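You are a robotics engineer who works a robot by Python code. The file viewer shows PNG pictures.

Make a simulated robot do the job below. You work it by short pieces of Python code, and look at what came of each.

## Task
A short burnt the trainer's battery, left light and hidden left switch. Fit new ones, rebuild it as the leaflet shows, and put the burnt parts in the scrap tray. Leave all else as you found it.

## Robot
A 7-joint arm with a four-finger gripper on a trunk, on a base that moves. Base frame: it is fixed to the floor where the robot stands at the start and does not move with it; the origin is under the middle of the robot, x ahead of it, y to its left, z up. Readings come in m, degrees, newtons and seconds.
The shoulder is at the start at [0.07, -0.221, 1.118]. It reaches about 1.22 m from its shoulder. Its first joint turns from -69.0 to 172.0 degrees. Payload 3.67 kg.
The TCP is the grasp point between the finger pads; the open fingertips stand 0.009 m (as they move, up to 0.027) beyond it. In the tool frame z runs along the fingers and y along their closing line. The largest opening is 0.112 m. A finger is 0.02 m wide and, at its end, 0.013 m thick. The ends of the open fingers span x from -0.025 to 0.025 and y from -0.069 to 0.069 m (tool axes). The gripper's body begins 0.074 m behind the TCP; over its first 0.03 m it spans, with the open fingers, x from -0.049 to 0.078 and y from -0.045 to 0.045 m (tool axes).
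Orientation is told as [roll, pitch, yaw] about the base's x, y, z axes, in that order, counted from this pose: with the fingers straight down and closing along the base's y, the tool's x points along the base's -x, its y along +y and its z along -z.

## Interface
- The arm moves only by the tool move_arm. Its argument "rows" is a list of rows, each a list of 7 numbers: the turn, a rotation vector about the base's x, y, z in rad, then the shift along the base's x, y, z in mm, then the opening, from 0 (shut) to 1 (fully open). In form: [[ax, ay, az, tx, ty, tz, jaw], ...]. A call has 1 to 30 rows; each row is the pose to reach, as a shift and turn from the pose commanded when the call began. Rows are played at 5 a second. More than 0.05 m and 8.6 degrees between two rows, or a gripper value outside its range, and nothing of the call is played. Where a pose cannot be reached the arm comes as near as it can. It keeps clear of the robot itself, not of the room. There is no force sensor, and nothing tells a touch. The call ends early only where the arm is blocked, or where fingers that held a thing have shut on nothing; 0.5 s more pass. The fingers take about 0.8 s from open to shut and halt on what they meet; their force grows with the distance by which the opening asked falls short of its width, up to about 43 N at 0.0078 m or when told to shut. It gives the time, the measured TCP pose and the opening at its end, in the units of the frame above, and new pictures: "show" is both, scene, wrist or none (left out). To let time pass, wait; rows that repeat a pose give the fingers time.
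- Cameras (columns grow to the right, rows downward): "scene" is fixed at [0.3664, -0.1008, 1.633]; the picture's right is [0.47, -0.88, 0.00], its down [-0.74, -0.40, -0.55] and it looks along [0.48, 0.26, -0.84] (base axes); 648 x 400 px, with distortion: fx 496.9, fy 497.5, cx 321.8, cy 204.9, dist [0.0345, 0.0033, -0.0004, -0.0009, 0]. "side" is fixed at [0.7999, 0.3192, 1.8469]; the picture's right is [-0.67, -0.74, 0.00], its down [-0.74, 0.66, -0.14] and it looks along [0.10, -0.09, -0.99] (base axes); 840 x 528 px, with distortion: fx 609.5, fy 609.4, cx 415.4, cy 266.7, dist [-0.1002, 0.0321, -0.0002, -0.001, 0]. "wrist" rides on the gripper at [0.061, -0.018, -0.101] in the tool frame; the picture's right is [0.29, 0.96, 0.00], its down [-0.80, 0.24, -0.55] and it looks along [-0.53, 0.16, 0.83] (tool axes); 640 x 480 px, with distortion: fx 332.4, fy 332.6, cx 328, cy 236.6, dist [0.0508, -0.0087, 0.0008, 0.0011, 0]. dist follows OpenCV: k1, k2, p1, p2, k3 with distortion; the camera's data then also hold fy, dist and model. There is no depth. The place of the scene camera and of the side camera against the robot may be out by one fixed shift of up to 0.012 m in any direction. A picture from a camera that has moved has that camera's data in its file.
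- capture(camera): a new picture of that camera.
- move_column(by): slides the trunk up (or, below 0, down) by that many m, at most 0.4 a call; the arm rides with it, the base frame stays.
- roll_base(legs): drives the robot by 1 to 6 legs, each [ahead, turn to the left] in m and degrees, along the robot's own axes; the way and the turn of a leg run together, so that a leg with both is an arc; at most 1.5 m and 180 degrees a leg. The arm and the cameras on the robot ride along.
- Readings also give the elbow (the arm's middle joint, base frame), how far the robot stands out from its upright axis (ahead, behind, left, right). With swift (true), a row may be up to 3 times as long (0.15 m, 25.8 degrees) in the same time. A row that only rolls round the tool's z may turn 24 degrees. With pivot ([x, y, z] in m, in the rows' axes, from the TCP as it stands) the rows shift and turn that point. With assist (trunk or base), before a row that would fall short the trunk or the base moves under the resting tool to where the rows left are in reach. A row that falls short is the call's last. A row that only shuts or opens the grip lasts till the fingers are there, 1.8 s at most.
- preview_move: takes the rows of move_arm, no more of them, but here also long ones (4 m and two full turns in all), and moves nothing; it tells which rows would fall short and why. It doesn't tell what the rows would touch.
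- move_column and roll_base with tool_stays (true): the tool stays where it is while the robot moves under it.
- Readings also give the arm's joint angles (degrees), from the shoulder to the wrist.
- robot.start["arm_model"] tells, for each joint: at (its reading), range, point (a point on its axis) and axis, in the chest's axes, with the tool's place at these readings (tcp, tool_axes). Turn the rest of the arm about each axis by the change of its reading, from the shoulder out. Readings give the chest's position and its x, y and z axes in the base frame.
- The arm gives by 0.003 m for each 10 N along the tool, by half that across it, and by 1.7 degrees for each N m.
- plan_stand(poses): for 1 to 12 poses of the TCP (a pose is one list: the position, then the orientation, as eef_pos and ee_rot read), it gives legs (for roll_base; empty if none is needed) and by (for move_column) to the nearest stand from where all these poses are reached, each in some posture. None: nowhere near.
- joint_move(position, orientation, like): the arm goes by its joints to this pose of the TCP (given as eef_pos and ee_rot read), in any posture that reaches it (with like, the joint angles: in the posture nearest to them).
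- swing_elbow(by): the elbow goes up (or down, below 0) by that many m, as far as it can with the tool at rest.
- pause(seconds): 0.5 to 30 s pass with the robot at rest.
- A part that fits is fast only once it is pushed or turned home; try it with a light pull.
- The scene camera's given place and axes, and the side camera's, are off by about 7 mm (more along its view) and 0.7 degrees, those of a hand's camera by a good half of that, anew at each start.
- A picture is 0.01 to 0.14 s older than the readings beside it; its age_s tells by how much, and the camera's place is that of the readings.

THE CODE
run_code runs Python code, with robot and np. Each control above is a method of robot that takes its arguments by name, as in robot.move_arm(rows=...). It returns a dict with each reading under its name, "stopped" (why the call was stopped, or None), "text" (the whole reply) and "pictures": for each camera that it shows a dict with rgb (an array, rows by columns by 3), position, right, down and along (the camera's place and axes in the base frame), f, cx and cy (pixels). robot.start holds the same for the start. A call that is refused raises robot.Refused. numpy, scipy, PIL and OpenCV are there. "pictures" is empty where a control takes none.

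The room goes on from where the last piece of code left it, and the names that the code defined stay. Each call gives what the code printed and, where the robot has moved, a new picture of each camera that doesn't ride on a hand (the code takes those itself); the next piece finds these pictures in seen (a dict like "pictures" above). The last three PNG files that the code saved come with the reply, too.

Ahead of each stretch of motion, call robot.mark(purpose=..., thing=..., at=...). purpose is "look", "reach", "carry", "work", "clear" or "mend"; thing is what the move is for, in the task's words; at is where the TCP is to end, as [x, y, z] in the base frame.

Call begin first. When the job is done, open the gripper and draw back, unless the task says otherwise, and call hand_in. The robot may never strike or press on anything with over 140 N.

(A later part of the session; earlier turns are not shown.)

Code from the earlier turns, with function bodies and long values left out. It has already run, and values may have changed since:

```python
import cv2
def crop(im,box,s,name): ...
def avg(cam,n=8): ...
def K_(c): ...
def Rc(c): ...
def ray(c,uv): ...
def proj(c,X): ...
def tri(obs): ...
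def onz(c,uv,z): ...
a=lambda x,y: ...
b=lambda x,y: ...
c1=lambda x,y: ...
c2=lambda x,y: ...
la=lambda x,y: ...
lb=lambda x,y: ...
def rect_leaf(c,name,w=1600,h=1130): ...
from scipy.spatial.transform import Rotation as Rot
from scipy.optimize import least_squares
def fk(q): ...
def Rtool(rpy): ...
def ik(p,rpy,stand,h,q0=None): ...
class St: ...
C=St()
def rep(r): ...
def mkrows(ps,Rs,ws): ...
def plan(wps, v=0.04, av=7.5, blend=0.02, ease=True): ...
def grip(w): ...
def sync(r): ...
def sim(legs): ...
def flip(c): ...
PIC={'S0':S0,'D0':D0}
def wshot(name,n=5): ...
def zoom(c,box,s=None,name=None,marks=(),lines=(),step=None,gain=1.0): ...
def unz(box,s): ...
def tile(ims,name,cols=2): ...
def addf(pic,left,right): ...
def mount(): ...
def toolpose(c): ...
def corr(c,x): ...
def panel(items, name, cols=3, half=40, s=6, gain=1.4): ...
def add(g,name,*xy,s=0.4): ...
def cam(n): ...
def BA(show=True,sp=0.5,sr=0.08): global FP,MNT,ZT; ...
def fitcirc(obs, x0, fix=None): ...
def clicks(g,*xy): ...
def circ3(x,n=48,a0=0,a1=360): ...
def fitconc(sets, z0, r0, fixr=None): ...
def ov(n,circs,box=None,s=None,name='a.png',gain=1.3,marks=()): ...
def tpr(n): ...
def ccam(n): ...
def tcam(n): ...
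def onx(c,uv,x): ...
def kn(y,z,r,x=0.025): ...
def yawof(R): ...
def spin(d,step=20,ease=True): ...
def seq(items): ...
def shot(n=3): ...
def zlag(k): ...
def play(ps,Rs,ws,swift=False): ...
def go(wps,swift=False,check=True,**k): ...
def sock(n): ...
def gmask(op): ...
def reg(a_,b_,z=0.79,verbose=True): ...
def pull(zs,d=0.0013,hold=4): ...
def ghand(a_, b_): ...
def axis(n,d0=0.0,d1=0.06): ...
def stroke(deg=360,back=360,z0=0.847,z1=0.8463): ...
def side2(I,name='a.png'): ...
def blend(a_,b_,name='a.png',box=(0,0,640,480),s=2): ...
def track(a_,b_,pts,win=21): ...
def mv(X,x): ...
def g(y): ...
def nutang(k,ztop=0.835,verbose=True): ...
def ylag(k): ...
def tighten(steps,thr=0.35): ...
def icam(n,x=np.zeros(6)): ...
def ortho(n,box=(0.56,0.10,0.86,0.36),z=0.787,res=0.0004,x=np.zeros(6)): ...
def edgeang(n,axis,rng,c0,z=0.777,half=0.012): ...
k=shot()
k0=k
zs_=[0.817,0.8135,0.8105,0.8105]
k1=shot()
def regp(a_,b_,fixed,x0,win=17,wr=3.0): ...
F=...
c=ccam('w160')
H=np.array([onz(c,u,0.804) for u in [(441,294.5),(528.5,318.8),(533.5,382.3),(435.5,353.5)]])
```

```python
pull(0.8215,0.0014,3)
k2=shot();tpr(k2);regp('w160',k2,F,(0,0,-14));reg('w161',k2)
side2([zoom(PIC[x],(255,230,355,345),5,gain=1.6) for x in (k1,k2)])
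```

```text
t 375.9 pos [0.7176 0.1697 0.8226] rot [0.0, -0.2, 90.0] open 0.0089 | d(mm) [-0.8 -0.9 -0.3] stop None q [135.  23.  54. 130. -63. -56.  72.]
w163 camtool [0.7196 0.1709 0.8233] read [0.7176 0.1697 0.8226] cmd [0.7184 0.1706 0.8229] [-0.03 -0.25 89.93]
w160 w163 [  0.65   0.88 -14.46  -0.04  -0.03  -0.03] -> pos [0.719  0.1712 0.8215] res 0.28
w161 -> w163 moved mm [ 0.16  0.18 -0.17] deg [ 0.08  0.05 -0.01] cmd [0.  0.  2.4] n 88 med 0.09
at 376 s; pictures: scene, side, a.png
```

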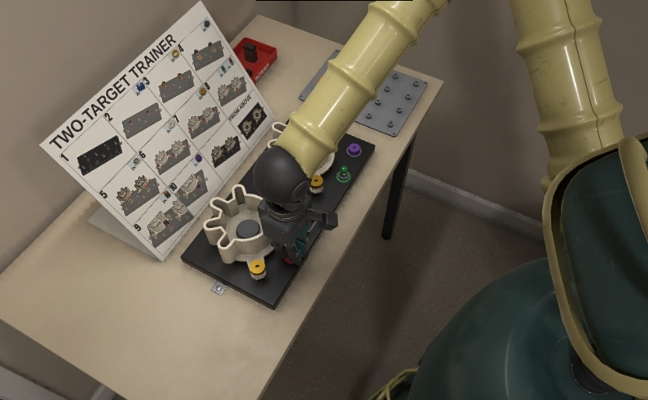

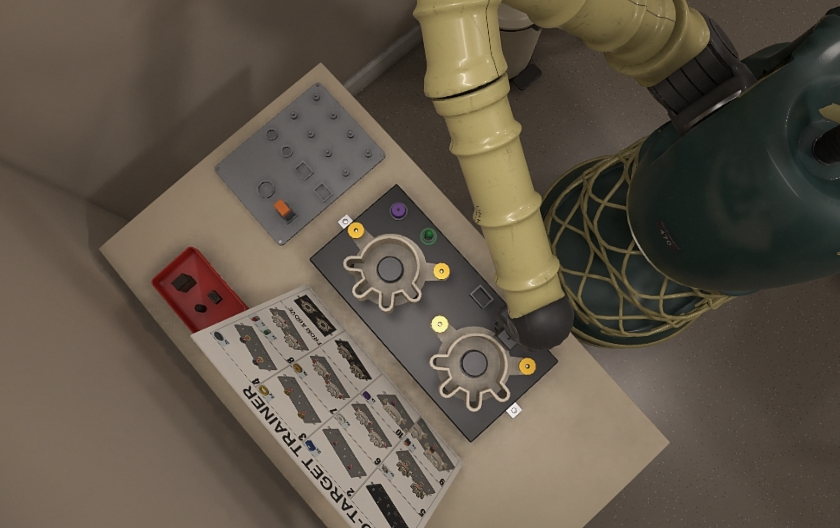

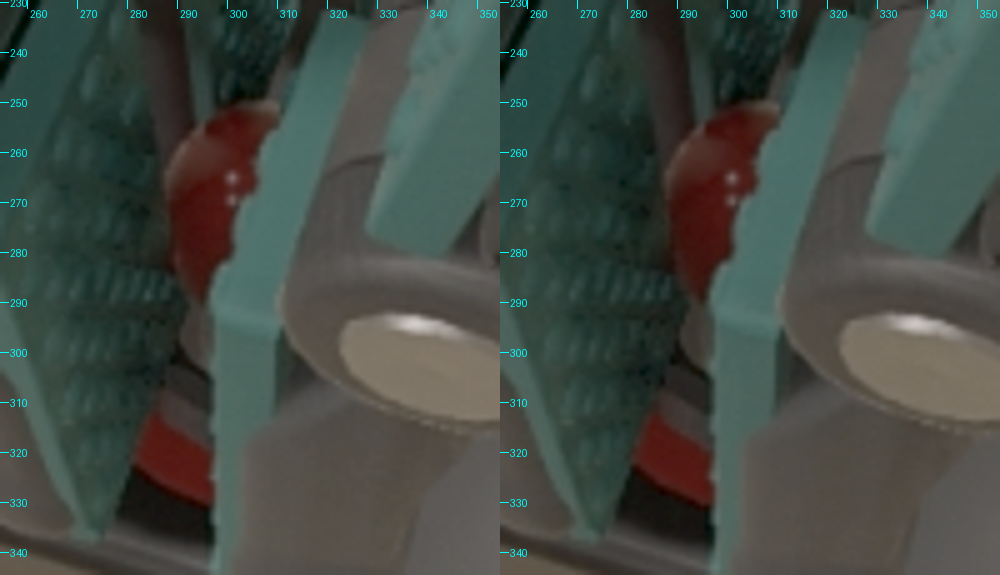

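```python
robot.mark(purpose='clear',thing='new left light',at=[0.7184,0.1706,0.86])
grip(0.025)
k3=shot();tpr(k3);regp('w160',k3,F,(0,0,-13.3));reg(k2,k3)
side2([zoom(PIC[x],(255,230,355,345),6,gain=1.6) for x in (k3,'w10')])
B0=np.array([1.1412,0.3315,0.817]);I=[]
def rect(c0,z,hx,hy,a=0):
    R=Rot.from_euler('z',a,degrees=True).as_matrix();return np.array([np.r_[c0[:2],z]+R@[sx*hx,sy*hy,0] for sx,sy in ((-1,-1),(1,-1),(1,1),(-1,1),(-1,-1))])
for n in ('w5','w8','w157','w158'):
    c=ccam(n);u=proj(c,B0);print(n,u)
    if 0<u[0]<640 and 0<u[1]<480:
        I.append(zoom(PIC[n],(u[0]-45,u[1]-40,u[0]+45,u[1]+70),6,gain=1.3,lines=[proj(c,rect(B0,0.817,0.01325,0.00875))]))
side2(I,'b.png')
```

```text
t 376.6 pos [0.7181 0.1693 0.8229] rot [0.0, -0.2, 90.0] open 0.0252 | d(mm) [-0.3 -1.3  0. ] stop None q [135.  23.  54. 130. -63. -56.  72.]
w164 camtool [0.7184 0.1702 0.824 ] read [0.7181 0.1693 0.8229] cmd [0.7184 0.1706 0.8229] [ 0.05 -0.3  90.  ]
w160 w164 [ -0.03   0.59 -12.45  -0.01  -0.01  -0.01] -> pos [0.7183 0.1709 0.8236] res 0.39
w163 -> w164 moved mm [-0.61 -0.35  2.04] deg [0.14 0.04 0.04] cmd [0. 0. 0.] n 87 med 0.15
w5 [302.6126 177.911 ]
w8 [261.3631 321.7473]
w157 [193.5932 118.1472]
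w158 [175.5017  69.4896]
at 377 s; pictures: scene, side, a.png
```

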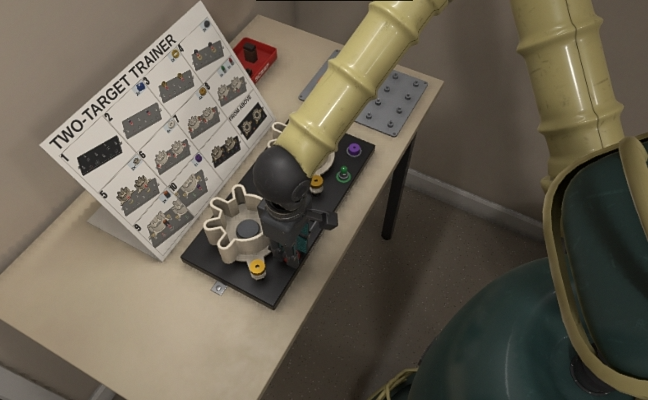

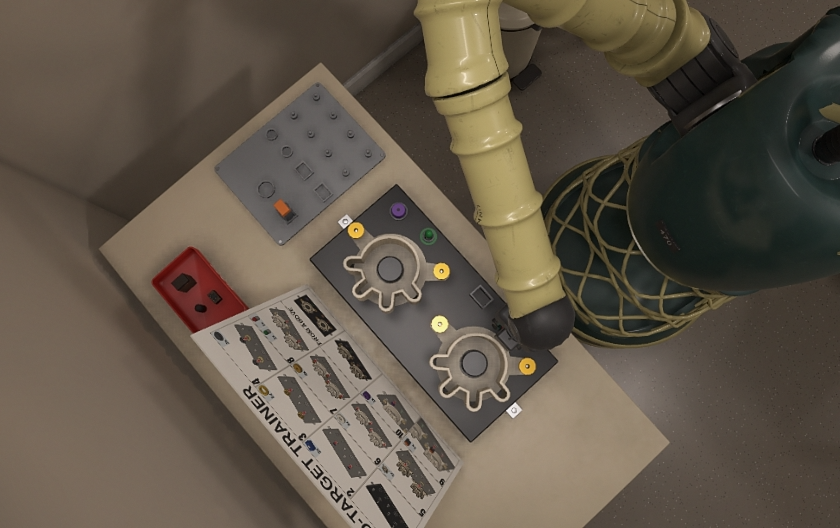

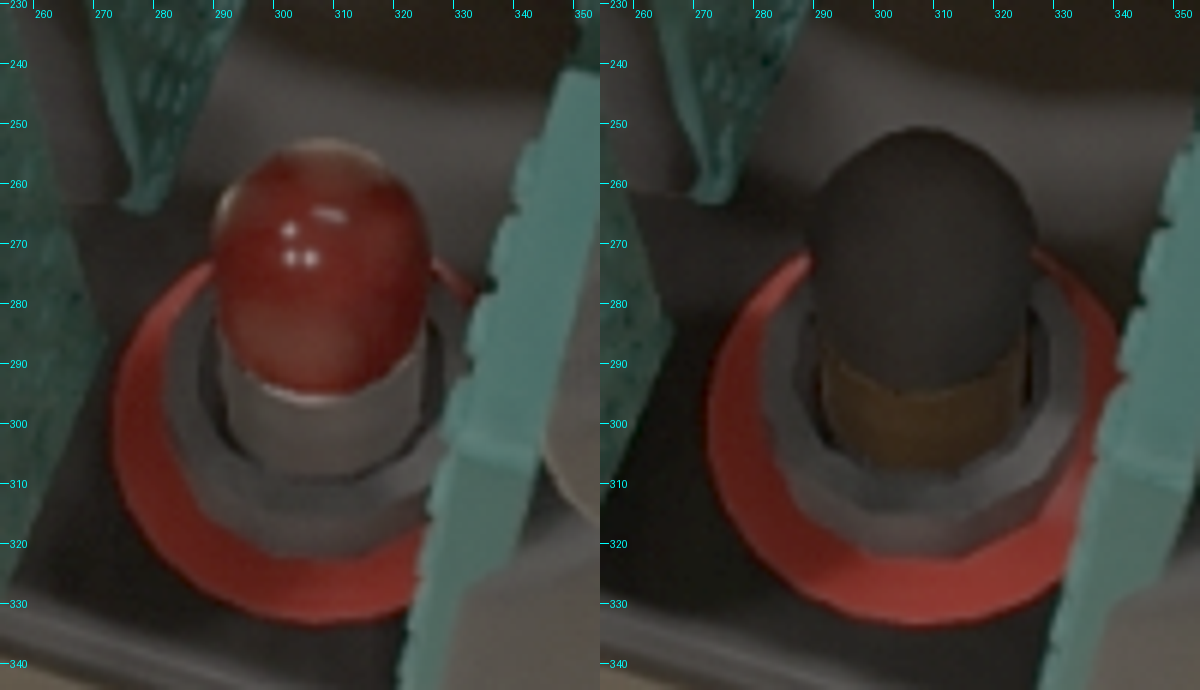

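```python
side2(I[:2],'a.png')
side2([zoom(PIC[x],(235,205,385,365),4,gain=1.8) for x in ('w2','w3','w4')],'b.png')
```

```text
at 377 s; pictures: a.png, b.png
```

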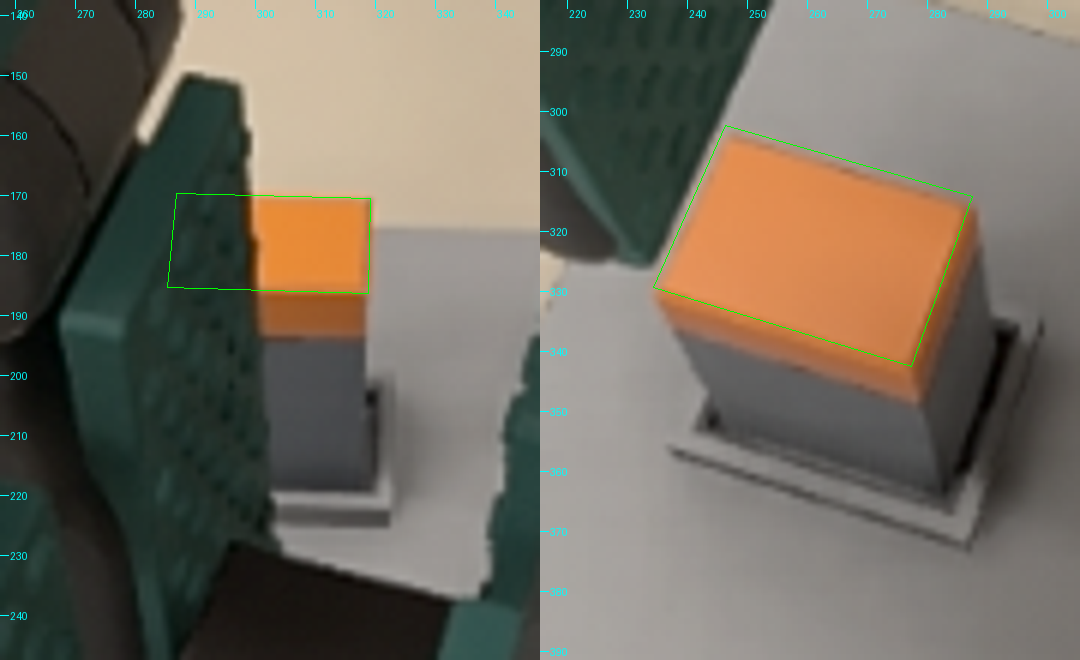

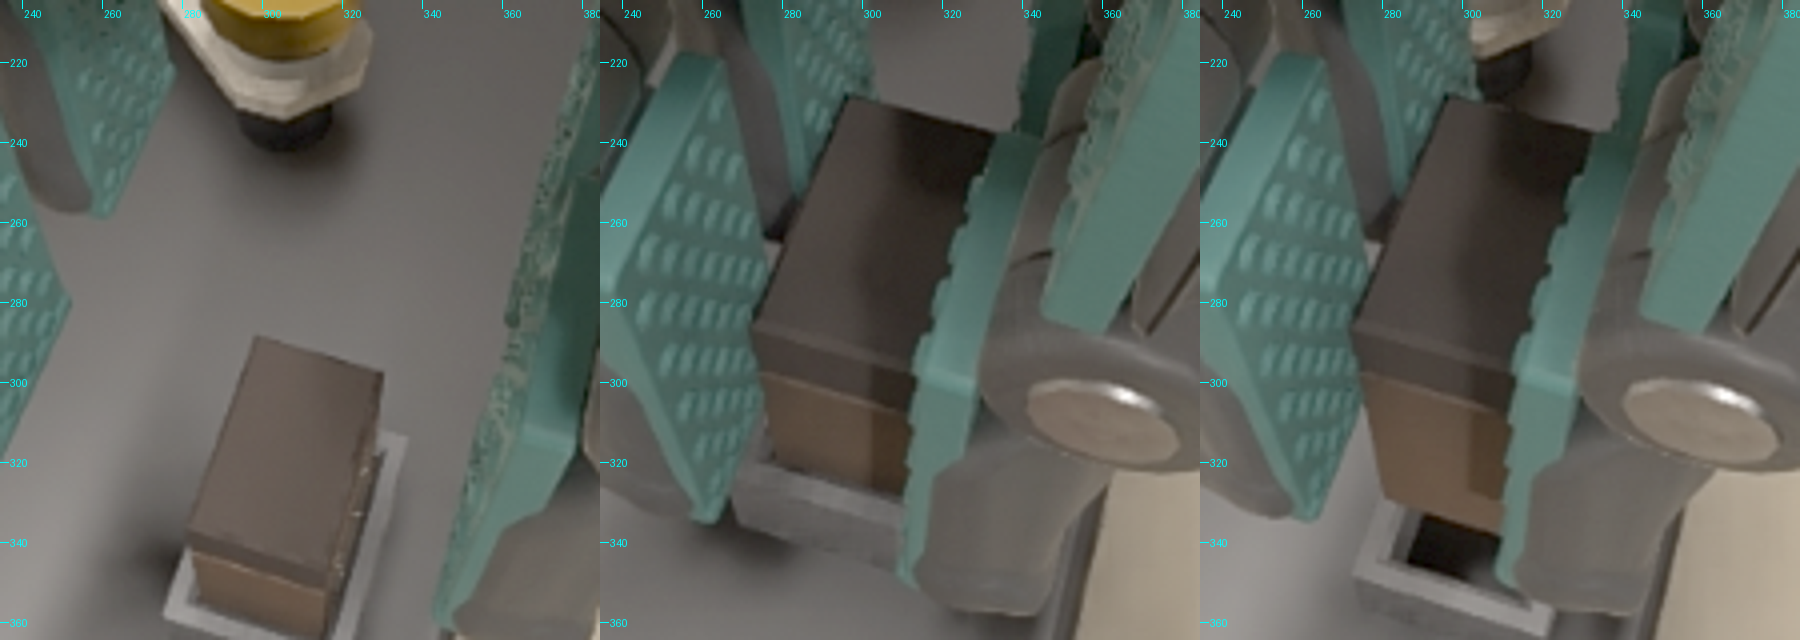

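```python
robot.mark(purpose='reach',thing='new battery',at=[1.1413,0.3312,0.822])
go([((0.7184,0.1706,0.845),None,None,0.014),((0.735,0.171,0.885),(0,0,88),0.028,0.035),((0.80,0.19,0.91),(0,0,75),0.034,0.04),((1.05,0.298,0.91),(0,0,18),0.034,0.04),((1.13,0.3275,0.885),(0,0,2),0.034,0.035),((1.1413,0.3312,0.87),(0,0,0),0.034,0.02),((1.1413,0.3312,0.848),(0,0,0),0.034,0.013)])
k=shot(); tpr(k);c=ccam(k)
zoom(PIC[k],(250,245,370,365),8,'a.png',gain=1.3,lines=[proj(c,rect(C.p,0.817,0.01325,0.00875))])
```

```text
t 380.6 pos [1.1421 0.331  0.8477] rot [0.0, 0.0, -0.2] open 0.033 | d(mm) [ 0.8 -0.2 -0.3] stop None q [140.  43.  27.  99. -56. -66. 106.]
w165 camtool [1.1407 0.3306 0.8473] read [1.1421 0.331  0.8477] cmd [1.1413 0.3312 0.848 ] [ 0.12 -0.05 -0.13]
at 381 s; pictures: scene, side, a.png
```

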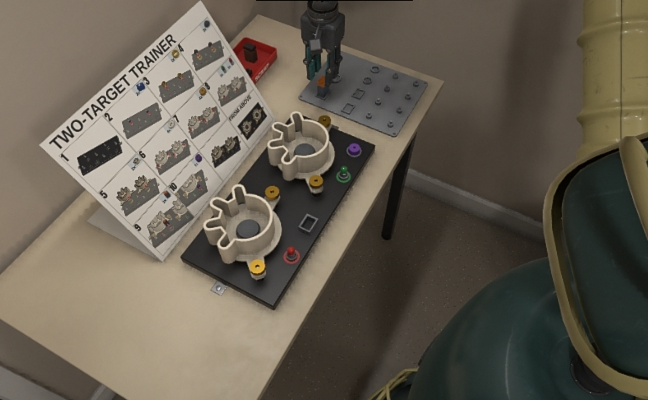

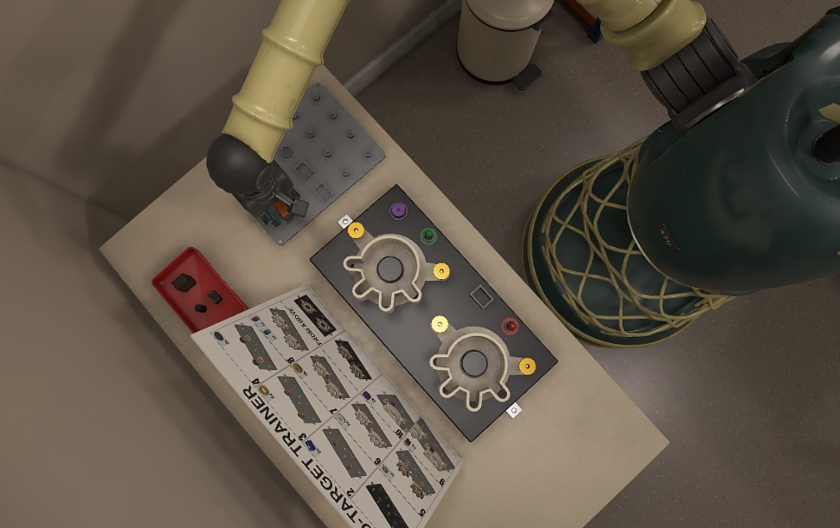

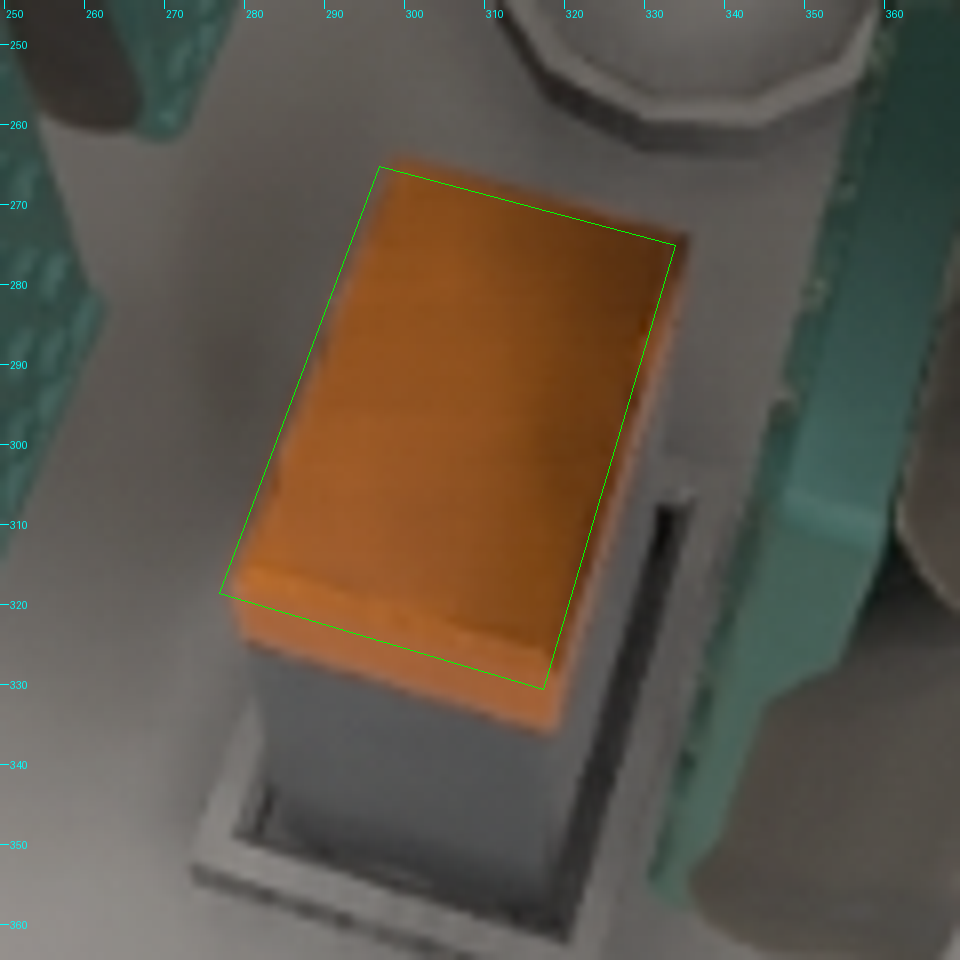

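```python
u=unz((250,245),8)
P=np.array([onz(c,u(*q),0.817) for q in [(396,151),(692,233),(562,660),(234,563)]]);print(P,P.mean(0))
m=P.mean(0)
assert np.linalg.norm(m[:2]-C.p[:2])<0.003
go([((m[0],m[1],0.822),None,0.030,0.010)])
grip(0)
k=shot(); tpr(k);c=ccam(k)
side2([zoom(PIC[x],(245,205,365,355),6,gain=1.6,lines=[proj(ccam(x),rect(PIC[x]['cmd'][0],PIC[x]['cmd'][0][2]-0.005,0.01325,0.00875))]) for x in (k,'w3')])
```

```text
[[1.1558 0.3393 0.817 ]
 [1.1556 0.3217 0.817 ]
 [1.1298 0.322  0.817 ]
 [1.1298 0.3398 0.817 ]] [1.1427 0.3307 0.817 ]
t 381.9 pos [1.1422 0.3299 0.8219] rot [0.0, 0.0, -0.2] open 0.0299 | d(mm) [-0.5 -0.8 -0.1] stop None q [138.  43.  27.  99. -58. -64. 107.]
t 382.4 pos [1.1416 0.3303 0.8227] rot [0.0, 0.0, -0.2] open 0.0177 | d(mm) [-1.1 -0.4  0.7] stop None q [139.  43.  27. 100. -58. -64. 107.]
w166 camtool [1.141  0.3302 0.8222] read [1.1416 0.3303 0.8227] cmd [1.1427 0.3307 0.822 ] [-0.    0.04 -0.14]
at 382 s; pictures: scene, side, a.png
```

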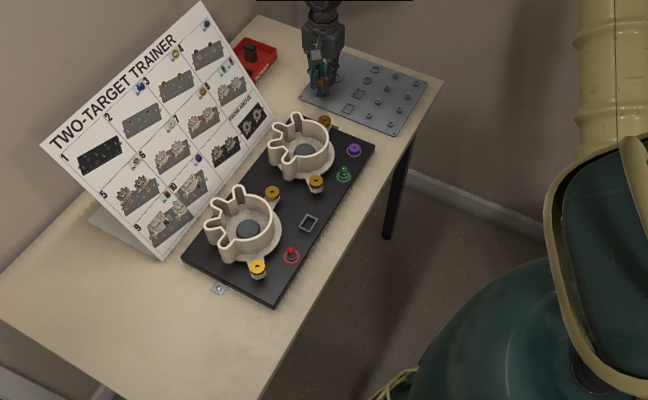

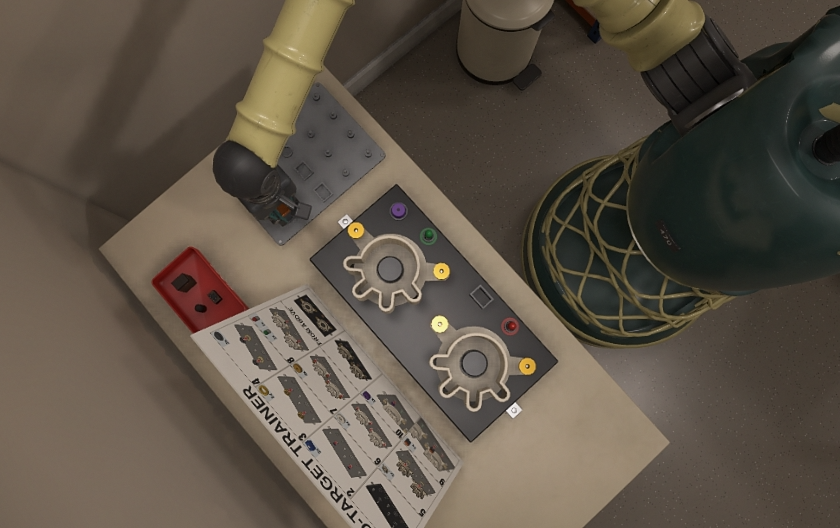

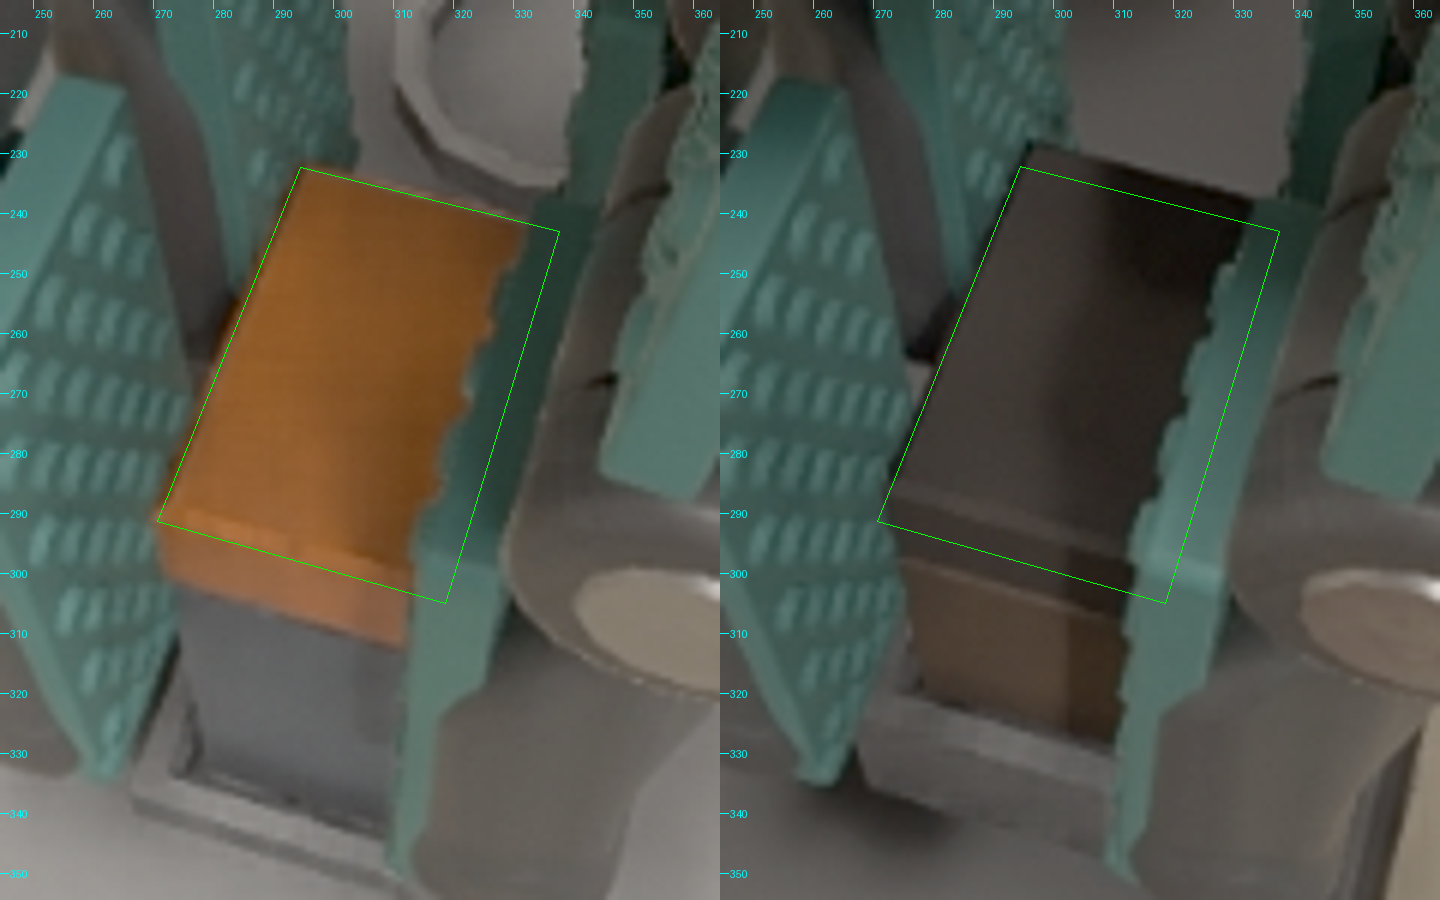

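```python
robot.mark(purpose='carry',thing='new battery',at=[0.7906,0.1746,0.8385])
go([((1.1427,0.3307,0.84),None,None,0.012),((1.125,0.323,0.89),None,None,0.035),((1.04,0.285,0.935),None,None,0.047),((0.87,0.21,0.935),None,None,0.047),((0.805,0.181,0.912),None,None,0.038),((0.7906,0.1746,0.89),None,None,0.028),((0.7906,0.1746,0.861),None,None,0.012)])
k=shot(); tpr(k);c=ccam(k)
zoom(PIC[k],(245,215,365,365),7,'a.png',gain=1.8,lines=[proj(c,rect(C.p,0.804,0.0175,0.013)),proj(c,rect(C.p,0.8095,0.01325,0.00875))])
zoom(PIC[k],(0,0,640,480),2,'b.png',gain=1.5)
```

```text
t 386.0 pos [0.7896 0.1756 0.8618] rot [0.0, 0.0, -0.2] open 0.0177 | d(mm) [-1.   1.   0.8] stop None q [150.  23.  39. 130. -49. -50. 143.]
w167 camtool [0.7895 0.1749 0.8608] read [0.7896 0.1756 0.8618] cmd [0.7906 0.1746 0.861 ] [ 0.02  0.06 -0.04]
at 386 s; pictures: scene, side, a.png, b.png
```

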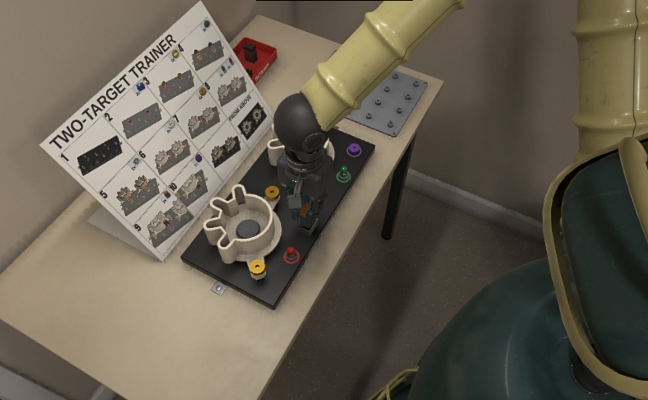

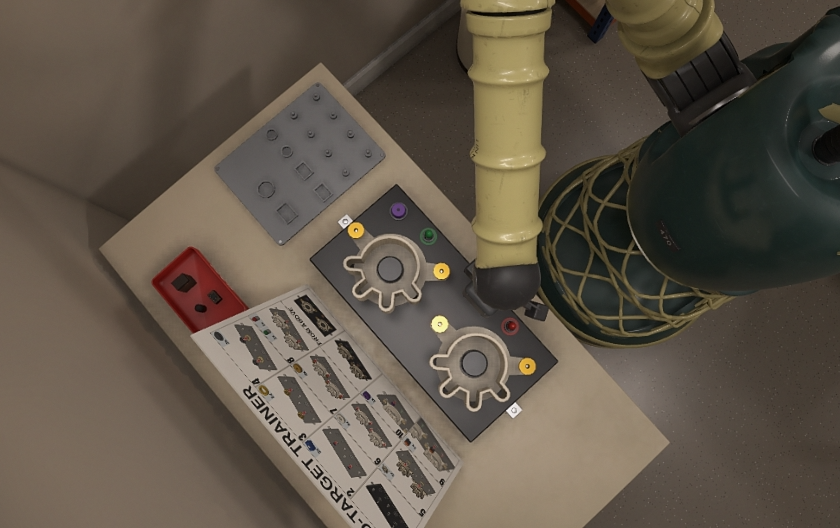

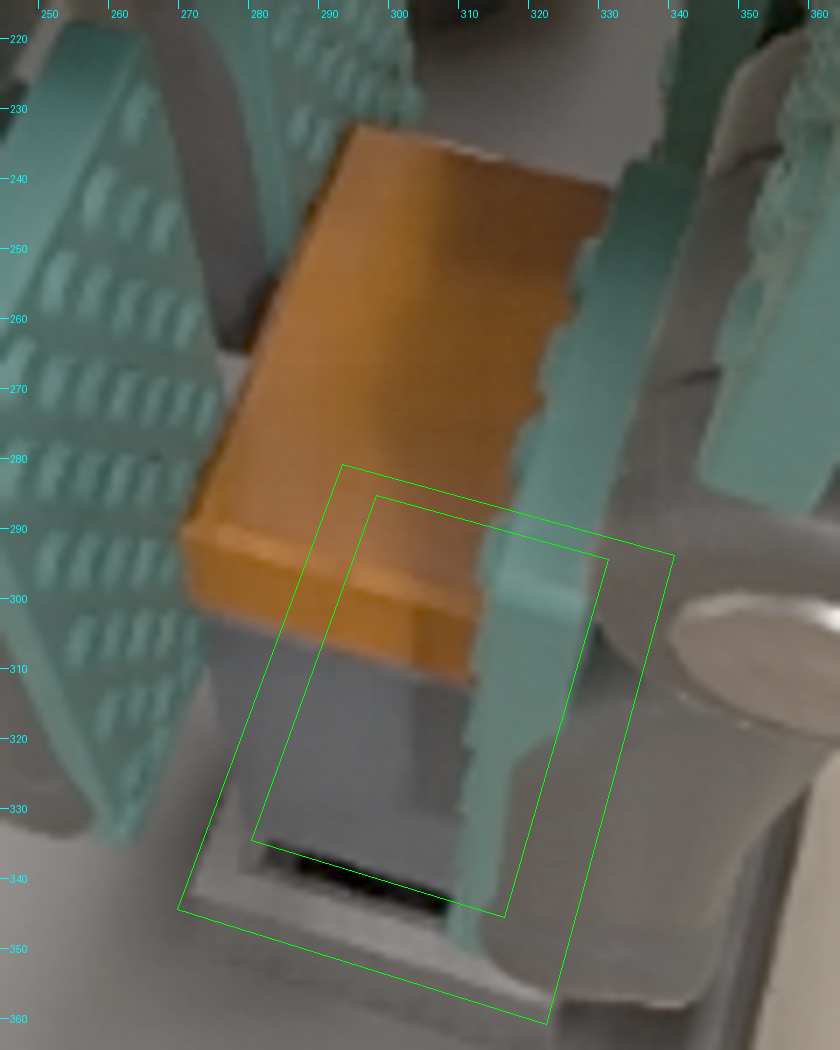

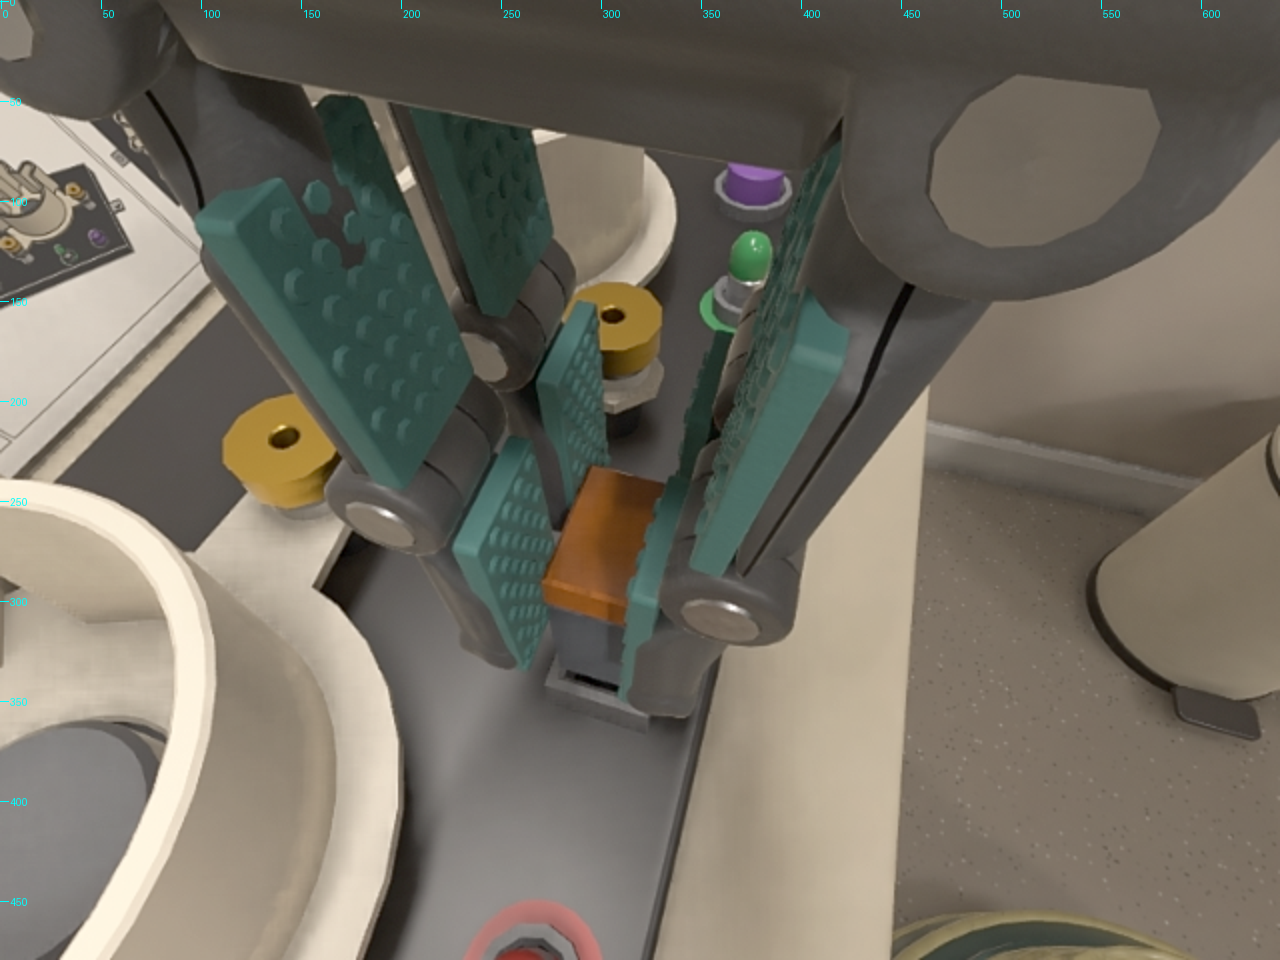

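```python
kh=k;u=unz((245,215),7)
print(onz(c,u(188,894),0.804),onz(c,u(545,1000),0.804))
go([((0.7916,0.1745,0.858),None,None,0.004),((0.7916,0.1745,0.8378),None,None,0.0045)])
k0=shot(); tpr(k0);print(zlag(k0));reg('w3',k0)
FB=[((141,218),0.834),((305,157),0.834),((157,294),0.8148),((375,118),0.816),((359,94),0.796),((392,96),0.796),((330,190),0.8148),((351,153),0.7875),((113,226),0.834)]
regp(kh,k0,FB,(1,0,-22.5))
side2([zoom(PIC[x],(245,205,365,355),6,gain=1.6) for x in (k0,'w3')])
```

```text
[0.7743 0.1873 0.804 ] [0.7746 0.1621 0.804 ]
t 387.7 pos [0.7905 0.1741 0.837 ] rot [0.0, 0.0, -0.2] open 0.0177 | d(mm) [-1.1 -0.4 -0.8] stop None q [149.  22.  37. 131. -51. -47. 144.]
w168 camtool [0.7895 0.1746 0.8385] read [0.7905 0.1741 0.837 ] cmd [0.7916 0.1745 0.8378] [-0.04 -0.03 -0.13]
6.890299170425607e-05
w3 -> w168 moved mm [ 1.38 -0.04 -2.75] deg [ 0.79 -1.3  -0.1 ] cmd [ 2.3  0.5 -0.2] n 96 med 1.14
w167 w168 [  1.33  -0.56 -23.07   0.     0.36  -0.  ] -> pos [0.7919 0.174  0.8379] res 8.35
at 388 s; pictures: scene, side, a.png
```

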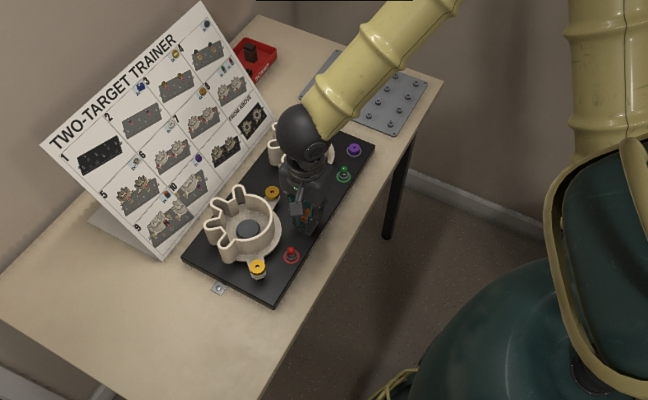

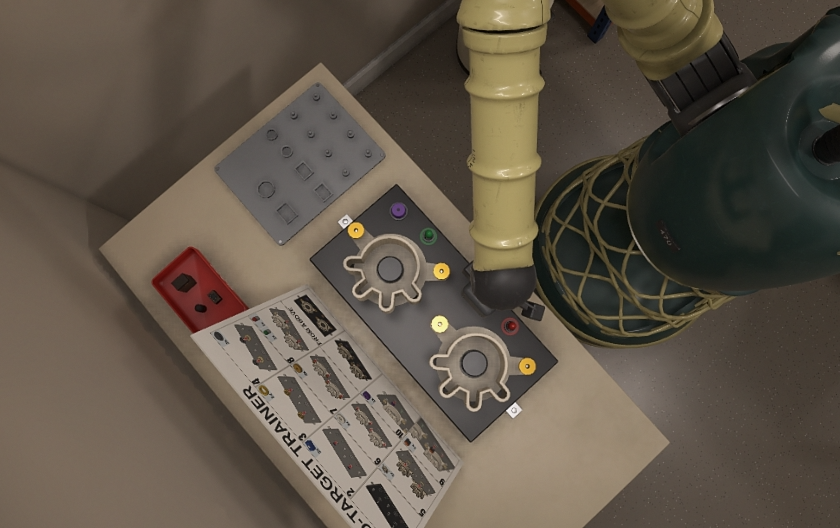

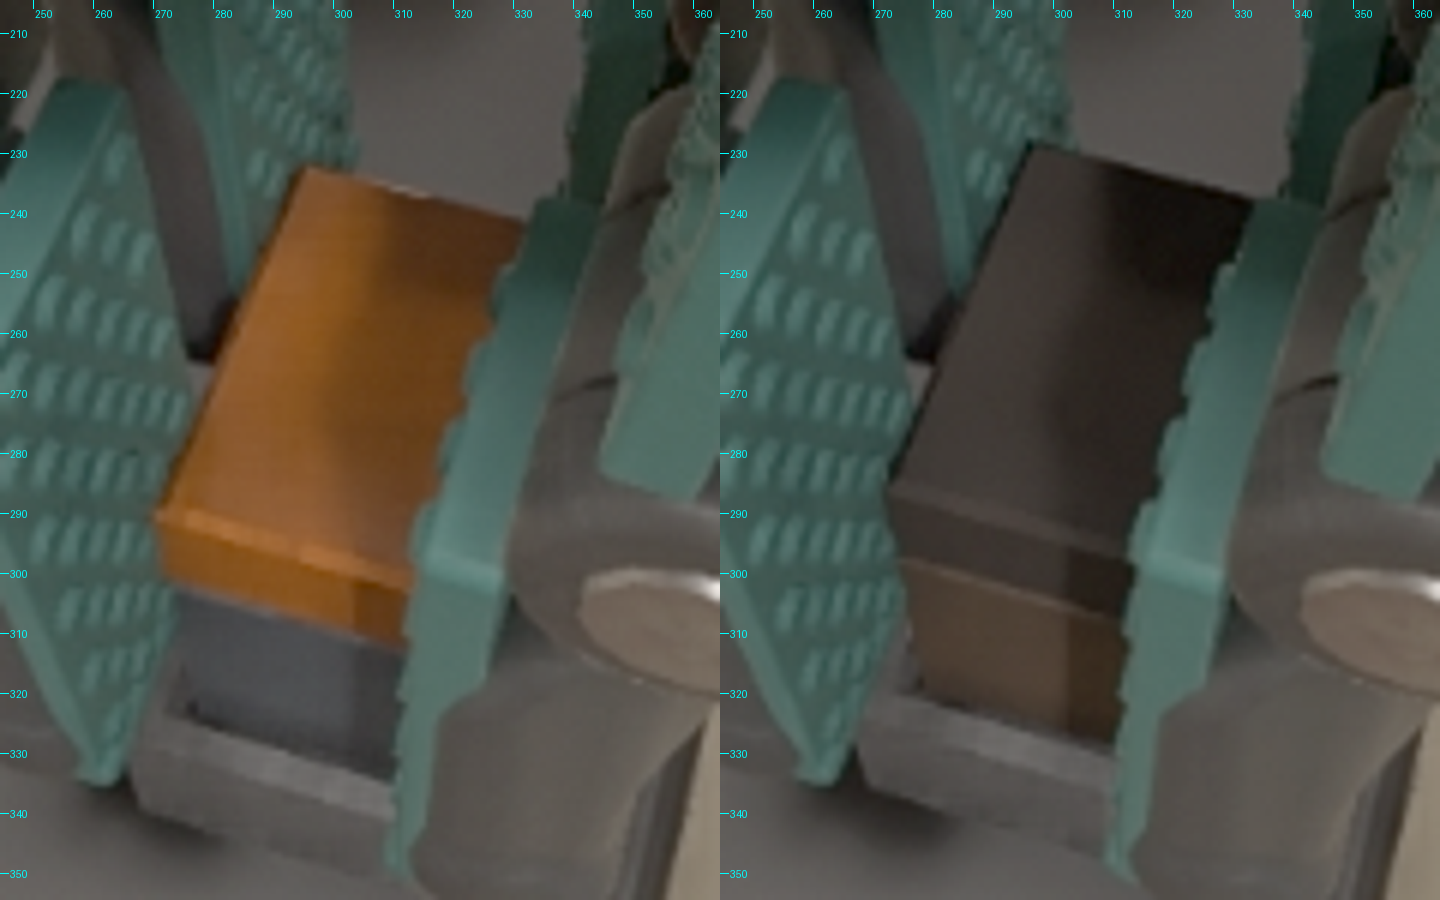

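```python
robot.mark(purpose='work',thing='new battery',at=[0.7916,0.1745,0.838])
zs_=[0.834,0.8305,0.8272,0.8272]
play([np.array([*C.p[:2],z]) for z in zs_],[C.R]*4,[C.w]*4)
k1=shot();tpr(k1);reg(k0,k1);regp(kh,k1,FB,(1,0,-23))
blend(k0,k1)
```

```text
t 388.6 pos [0.7905 0.174  0.837 ] rot [0.0, 0.0, -0.3] open 0.0177 | d(mm) [-1.1 -0.5  9.8] stop None q [148.  22.  38. 130. -51. -47. 144.]
w169 camtool [0.7895 0.1745 0.8384] read [0.7905 0.174  0.837 ] cmd [0.7916 0.1745 0.8272] [ 0.05 -0.03 -0.17]
w168 -> w169 moved mm [-0.06 -0.04 -0.12] deg [ 0.08 -0.05 -0.06] cmd [  0.    0.  -10.6] n 107 med 0.12
w167 w169 [  1.36  -0.61 -22.93  -0.     0.39  -0.02] -> pos [0.792  0.174  0.8381] res 8.45
at 389 s; pictures: scene, side, a.png
```

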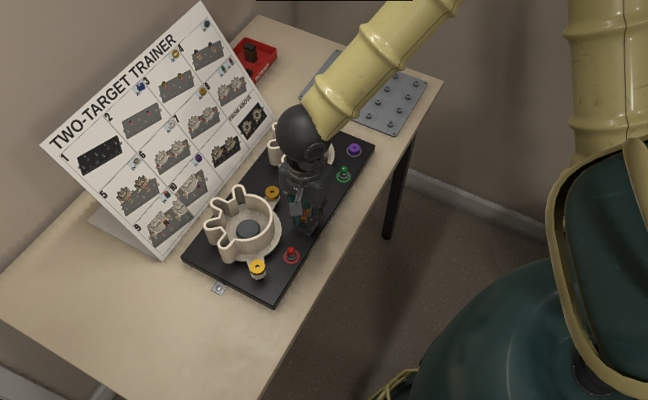

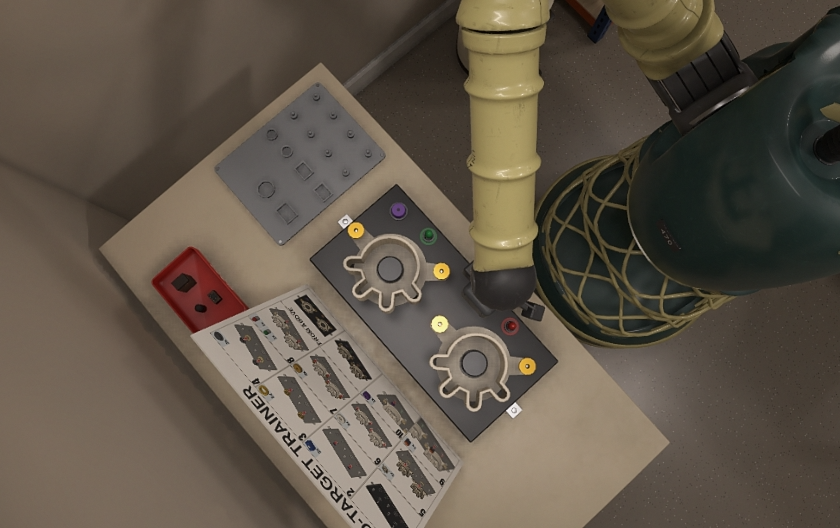

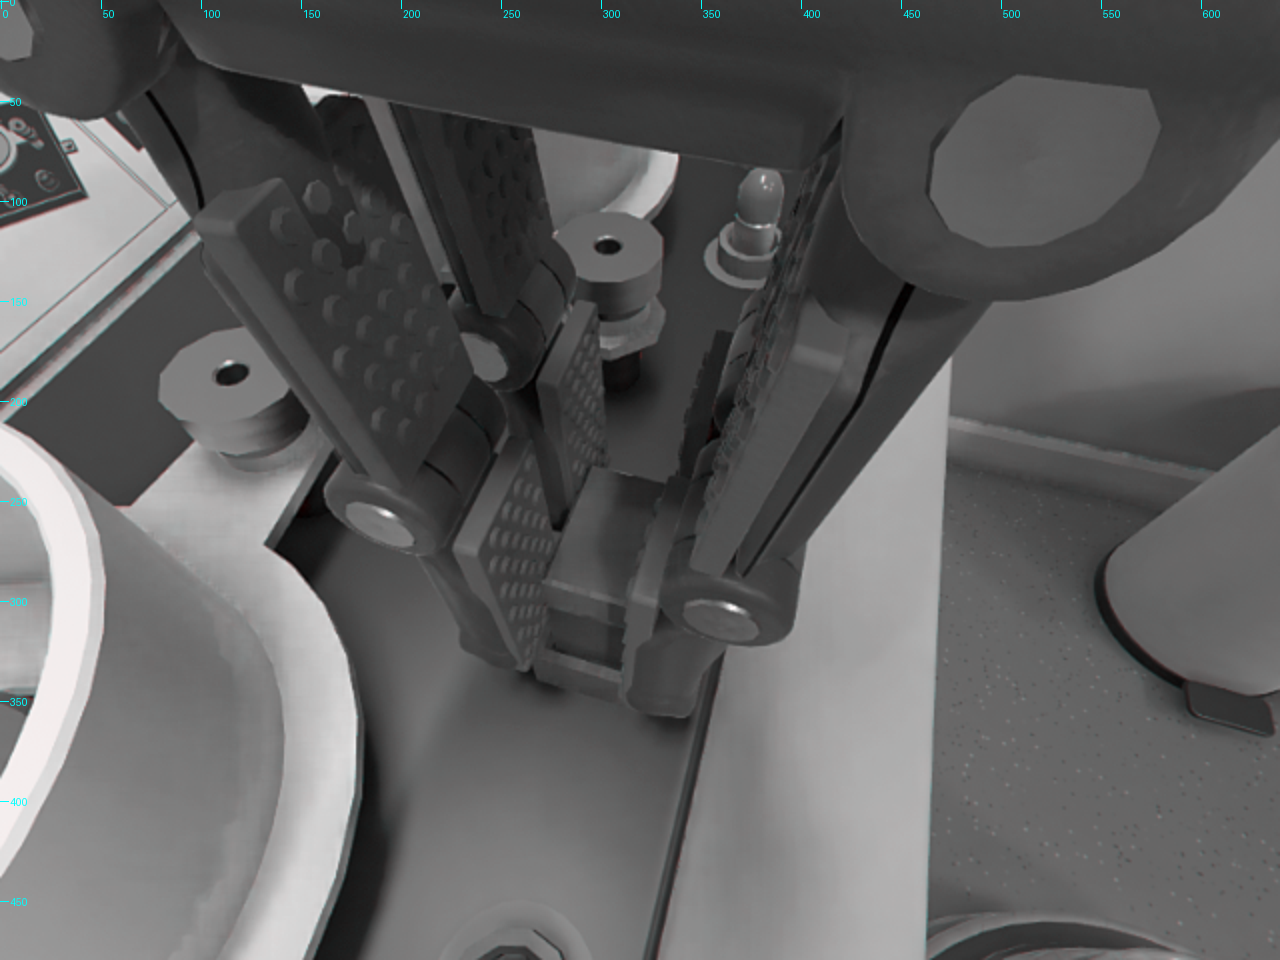

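```python
pull(0.8381,0.0013,3)
k2=shot();tpr(k2);x=reg(k1,k2)
```

```text
t 389.9 pos [0.7906 0.1741 0.837 ] rot [0.0, 0.1, -0.3] open 0.0177 | d(mm) [-1.  -0.4 -2.4] stop None q [149.  22.  37. 131. -51. -47. 144.]
w170 camtool [0.7896 0.1746 0.8385] read [0.7906 0.1741 0.837 ] cmd [0.7916 0.1745 0.8394] [-0.    0.05 -0.2 ]
w169 -> w170 moved mm [0.11 0.02 0.07] deg [-0.04  0.11 -0.02] cmd [ 0.   0.  12.2] n 114 med 0.11
at 390 s; pictures: scene, side
```

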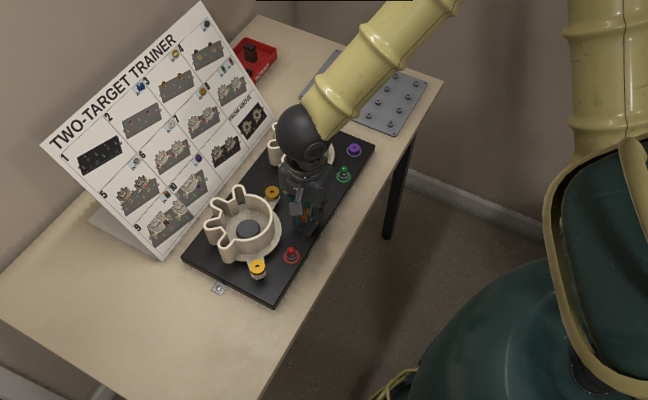

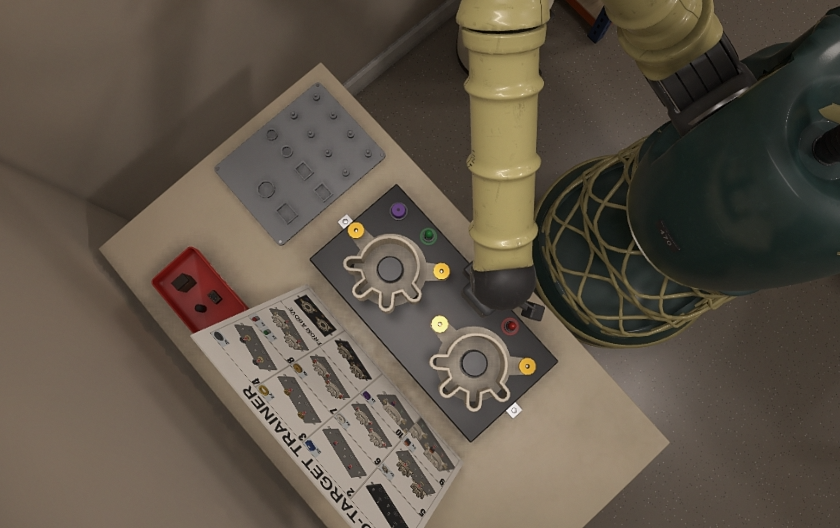

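```python
robot.mark(purpose='clear',thing='new battery',at=[0.80,0.08,0.98])
grip(0.031)
k3=shot();tpr(k3);reg(k2,k3)
FC=[((116,187),0.834),((303,122),0.834),((133,273),0.8148),((381,86),0.816),((354,129),0.7875),((331,159),0.8148),((81,195),0.834),((66,252),0.8148),((257,478),0.797)]
regp(k2,k3,FC,(0,0,1.3))
side2([zoom(PIC[x],(245,205,365,355),6,gain=1.6) for x in (k2,k3)])
```

```text
t 390.5 pos [0.7915 0.1749 0.84  ] rot [0.0, 0.1, -0.3] open 0.0309 | d(mm) [-0.1  0.4  0.6] stop None q [149.  22.  38. 131. -51. -47. 144.]
w171 camtool [0.7918 0.1745 0.8402] read [0.7915 0.1749 0.84  ] cmd [0.7916 0.1745 0.8394] [ 0.05  0.01 -0.22]
w170 -> w171 moved mm [1.2  0.02 4.96] deg [-0.3   0.61  0.15] cmd [0. 0. 0.] n 96 med 0.9
w170 w171 [0.45 0.14 2.4  0.   0.03 0.01] -> pos [0.792  0.1746 0.8418] res 0.39
at 391 s; pictures: scene, side, a.png
```

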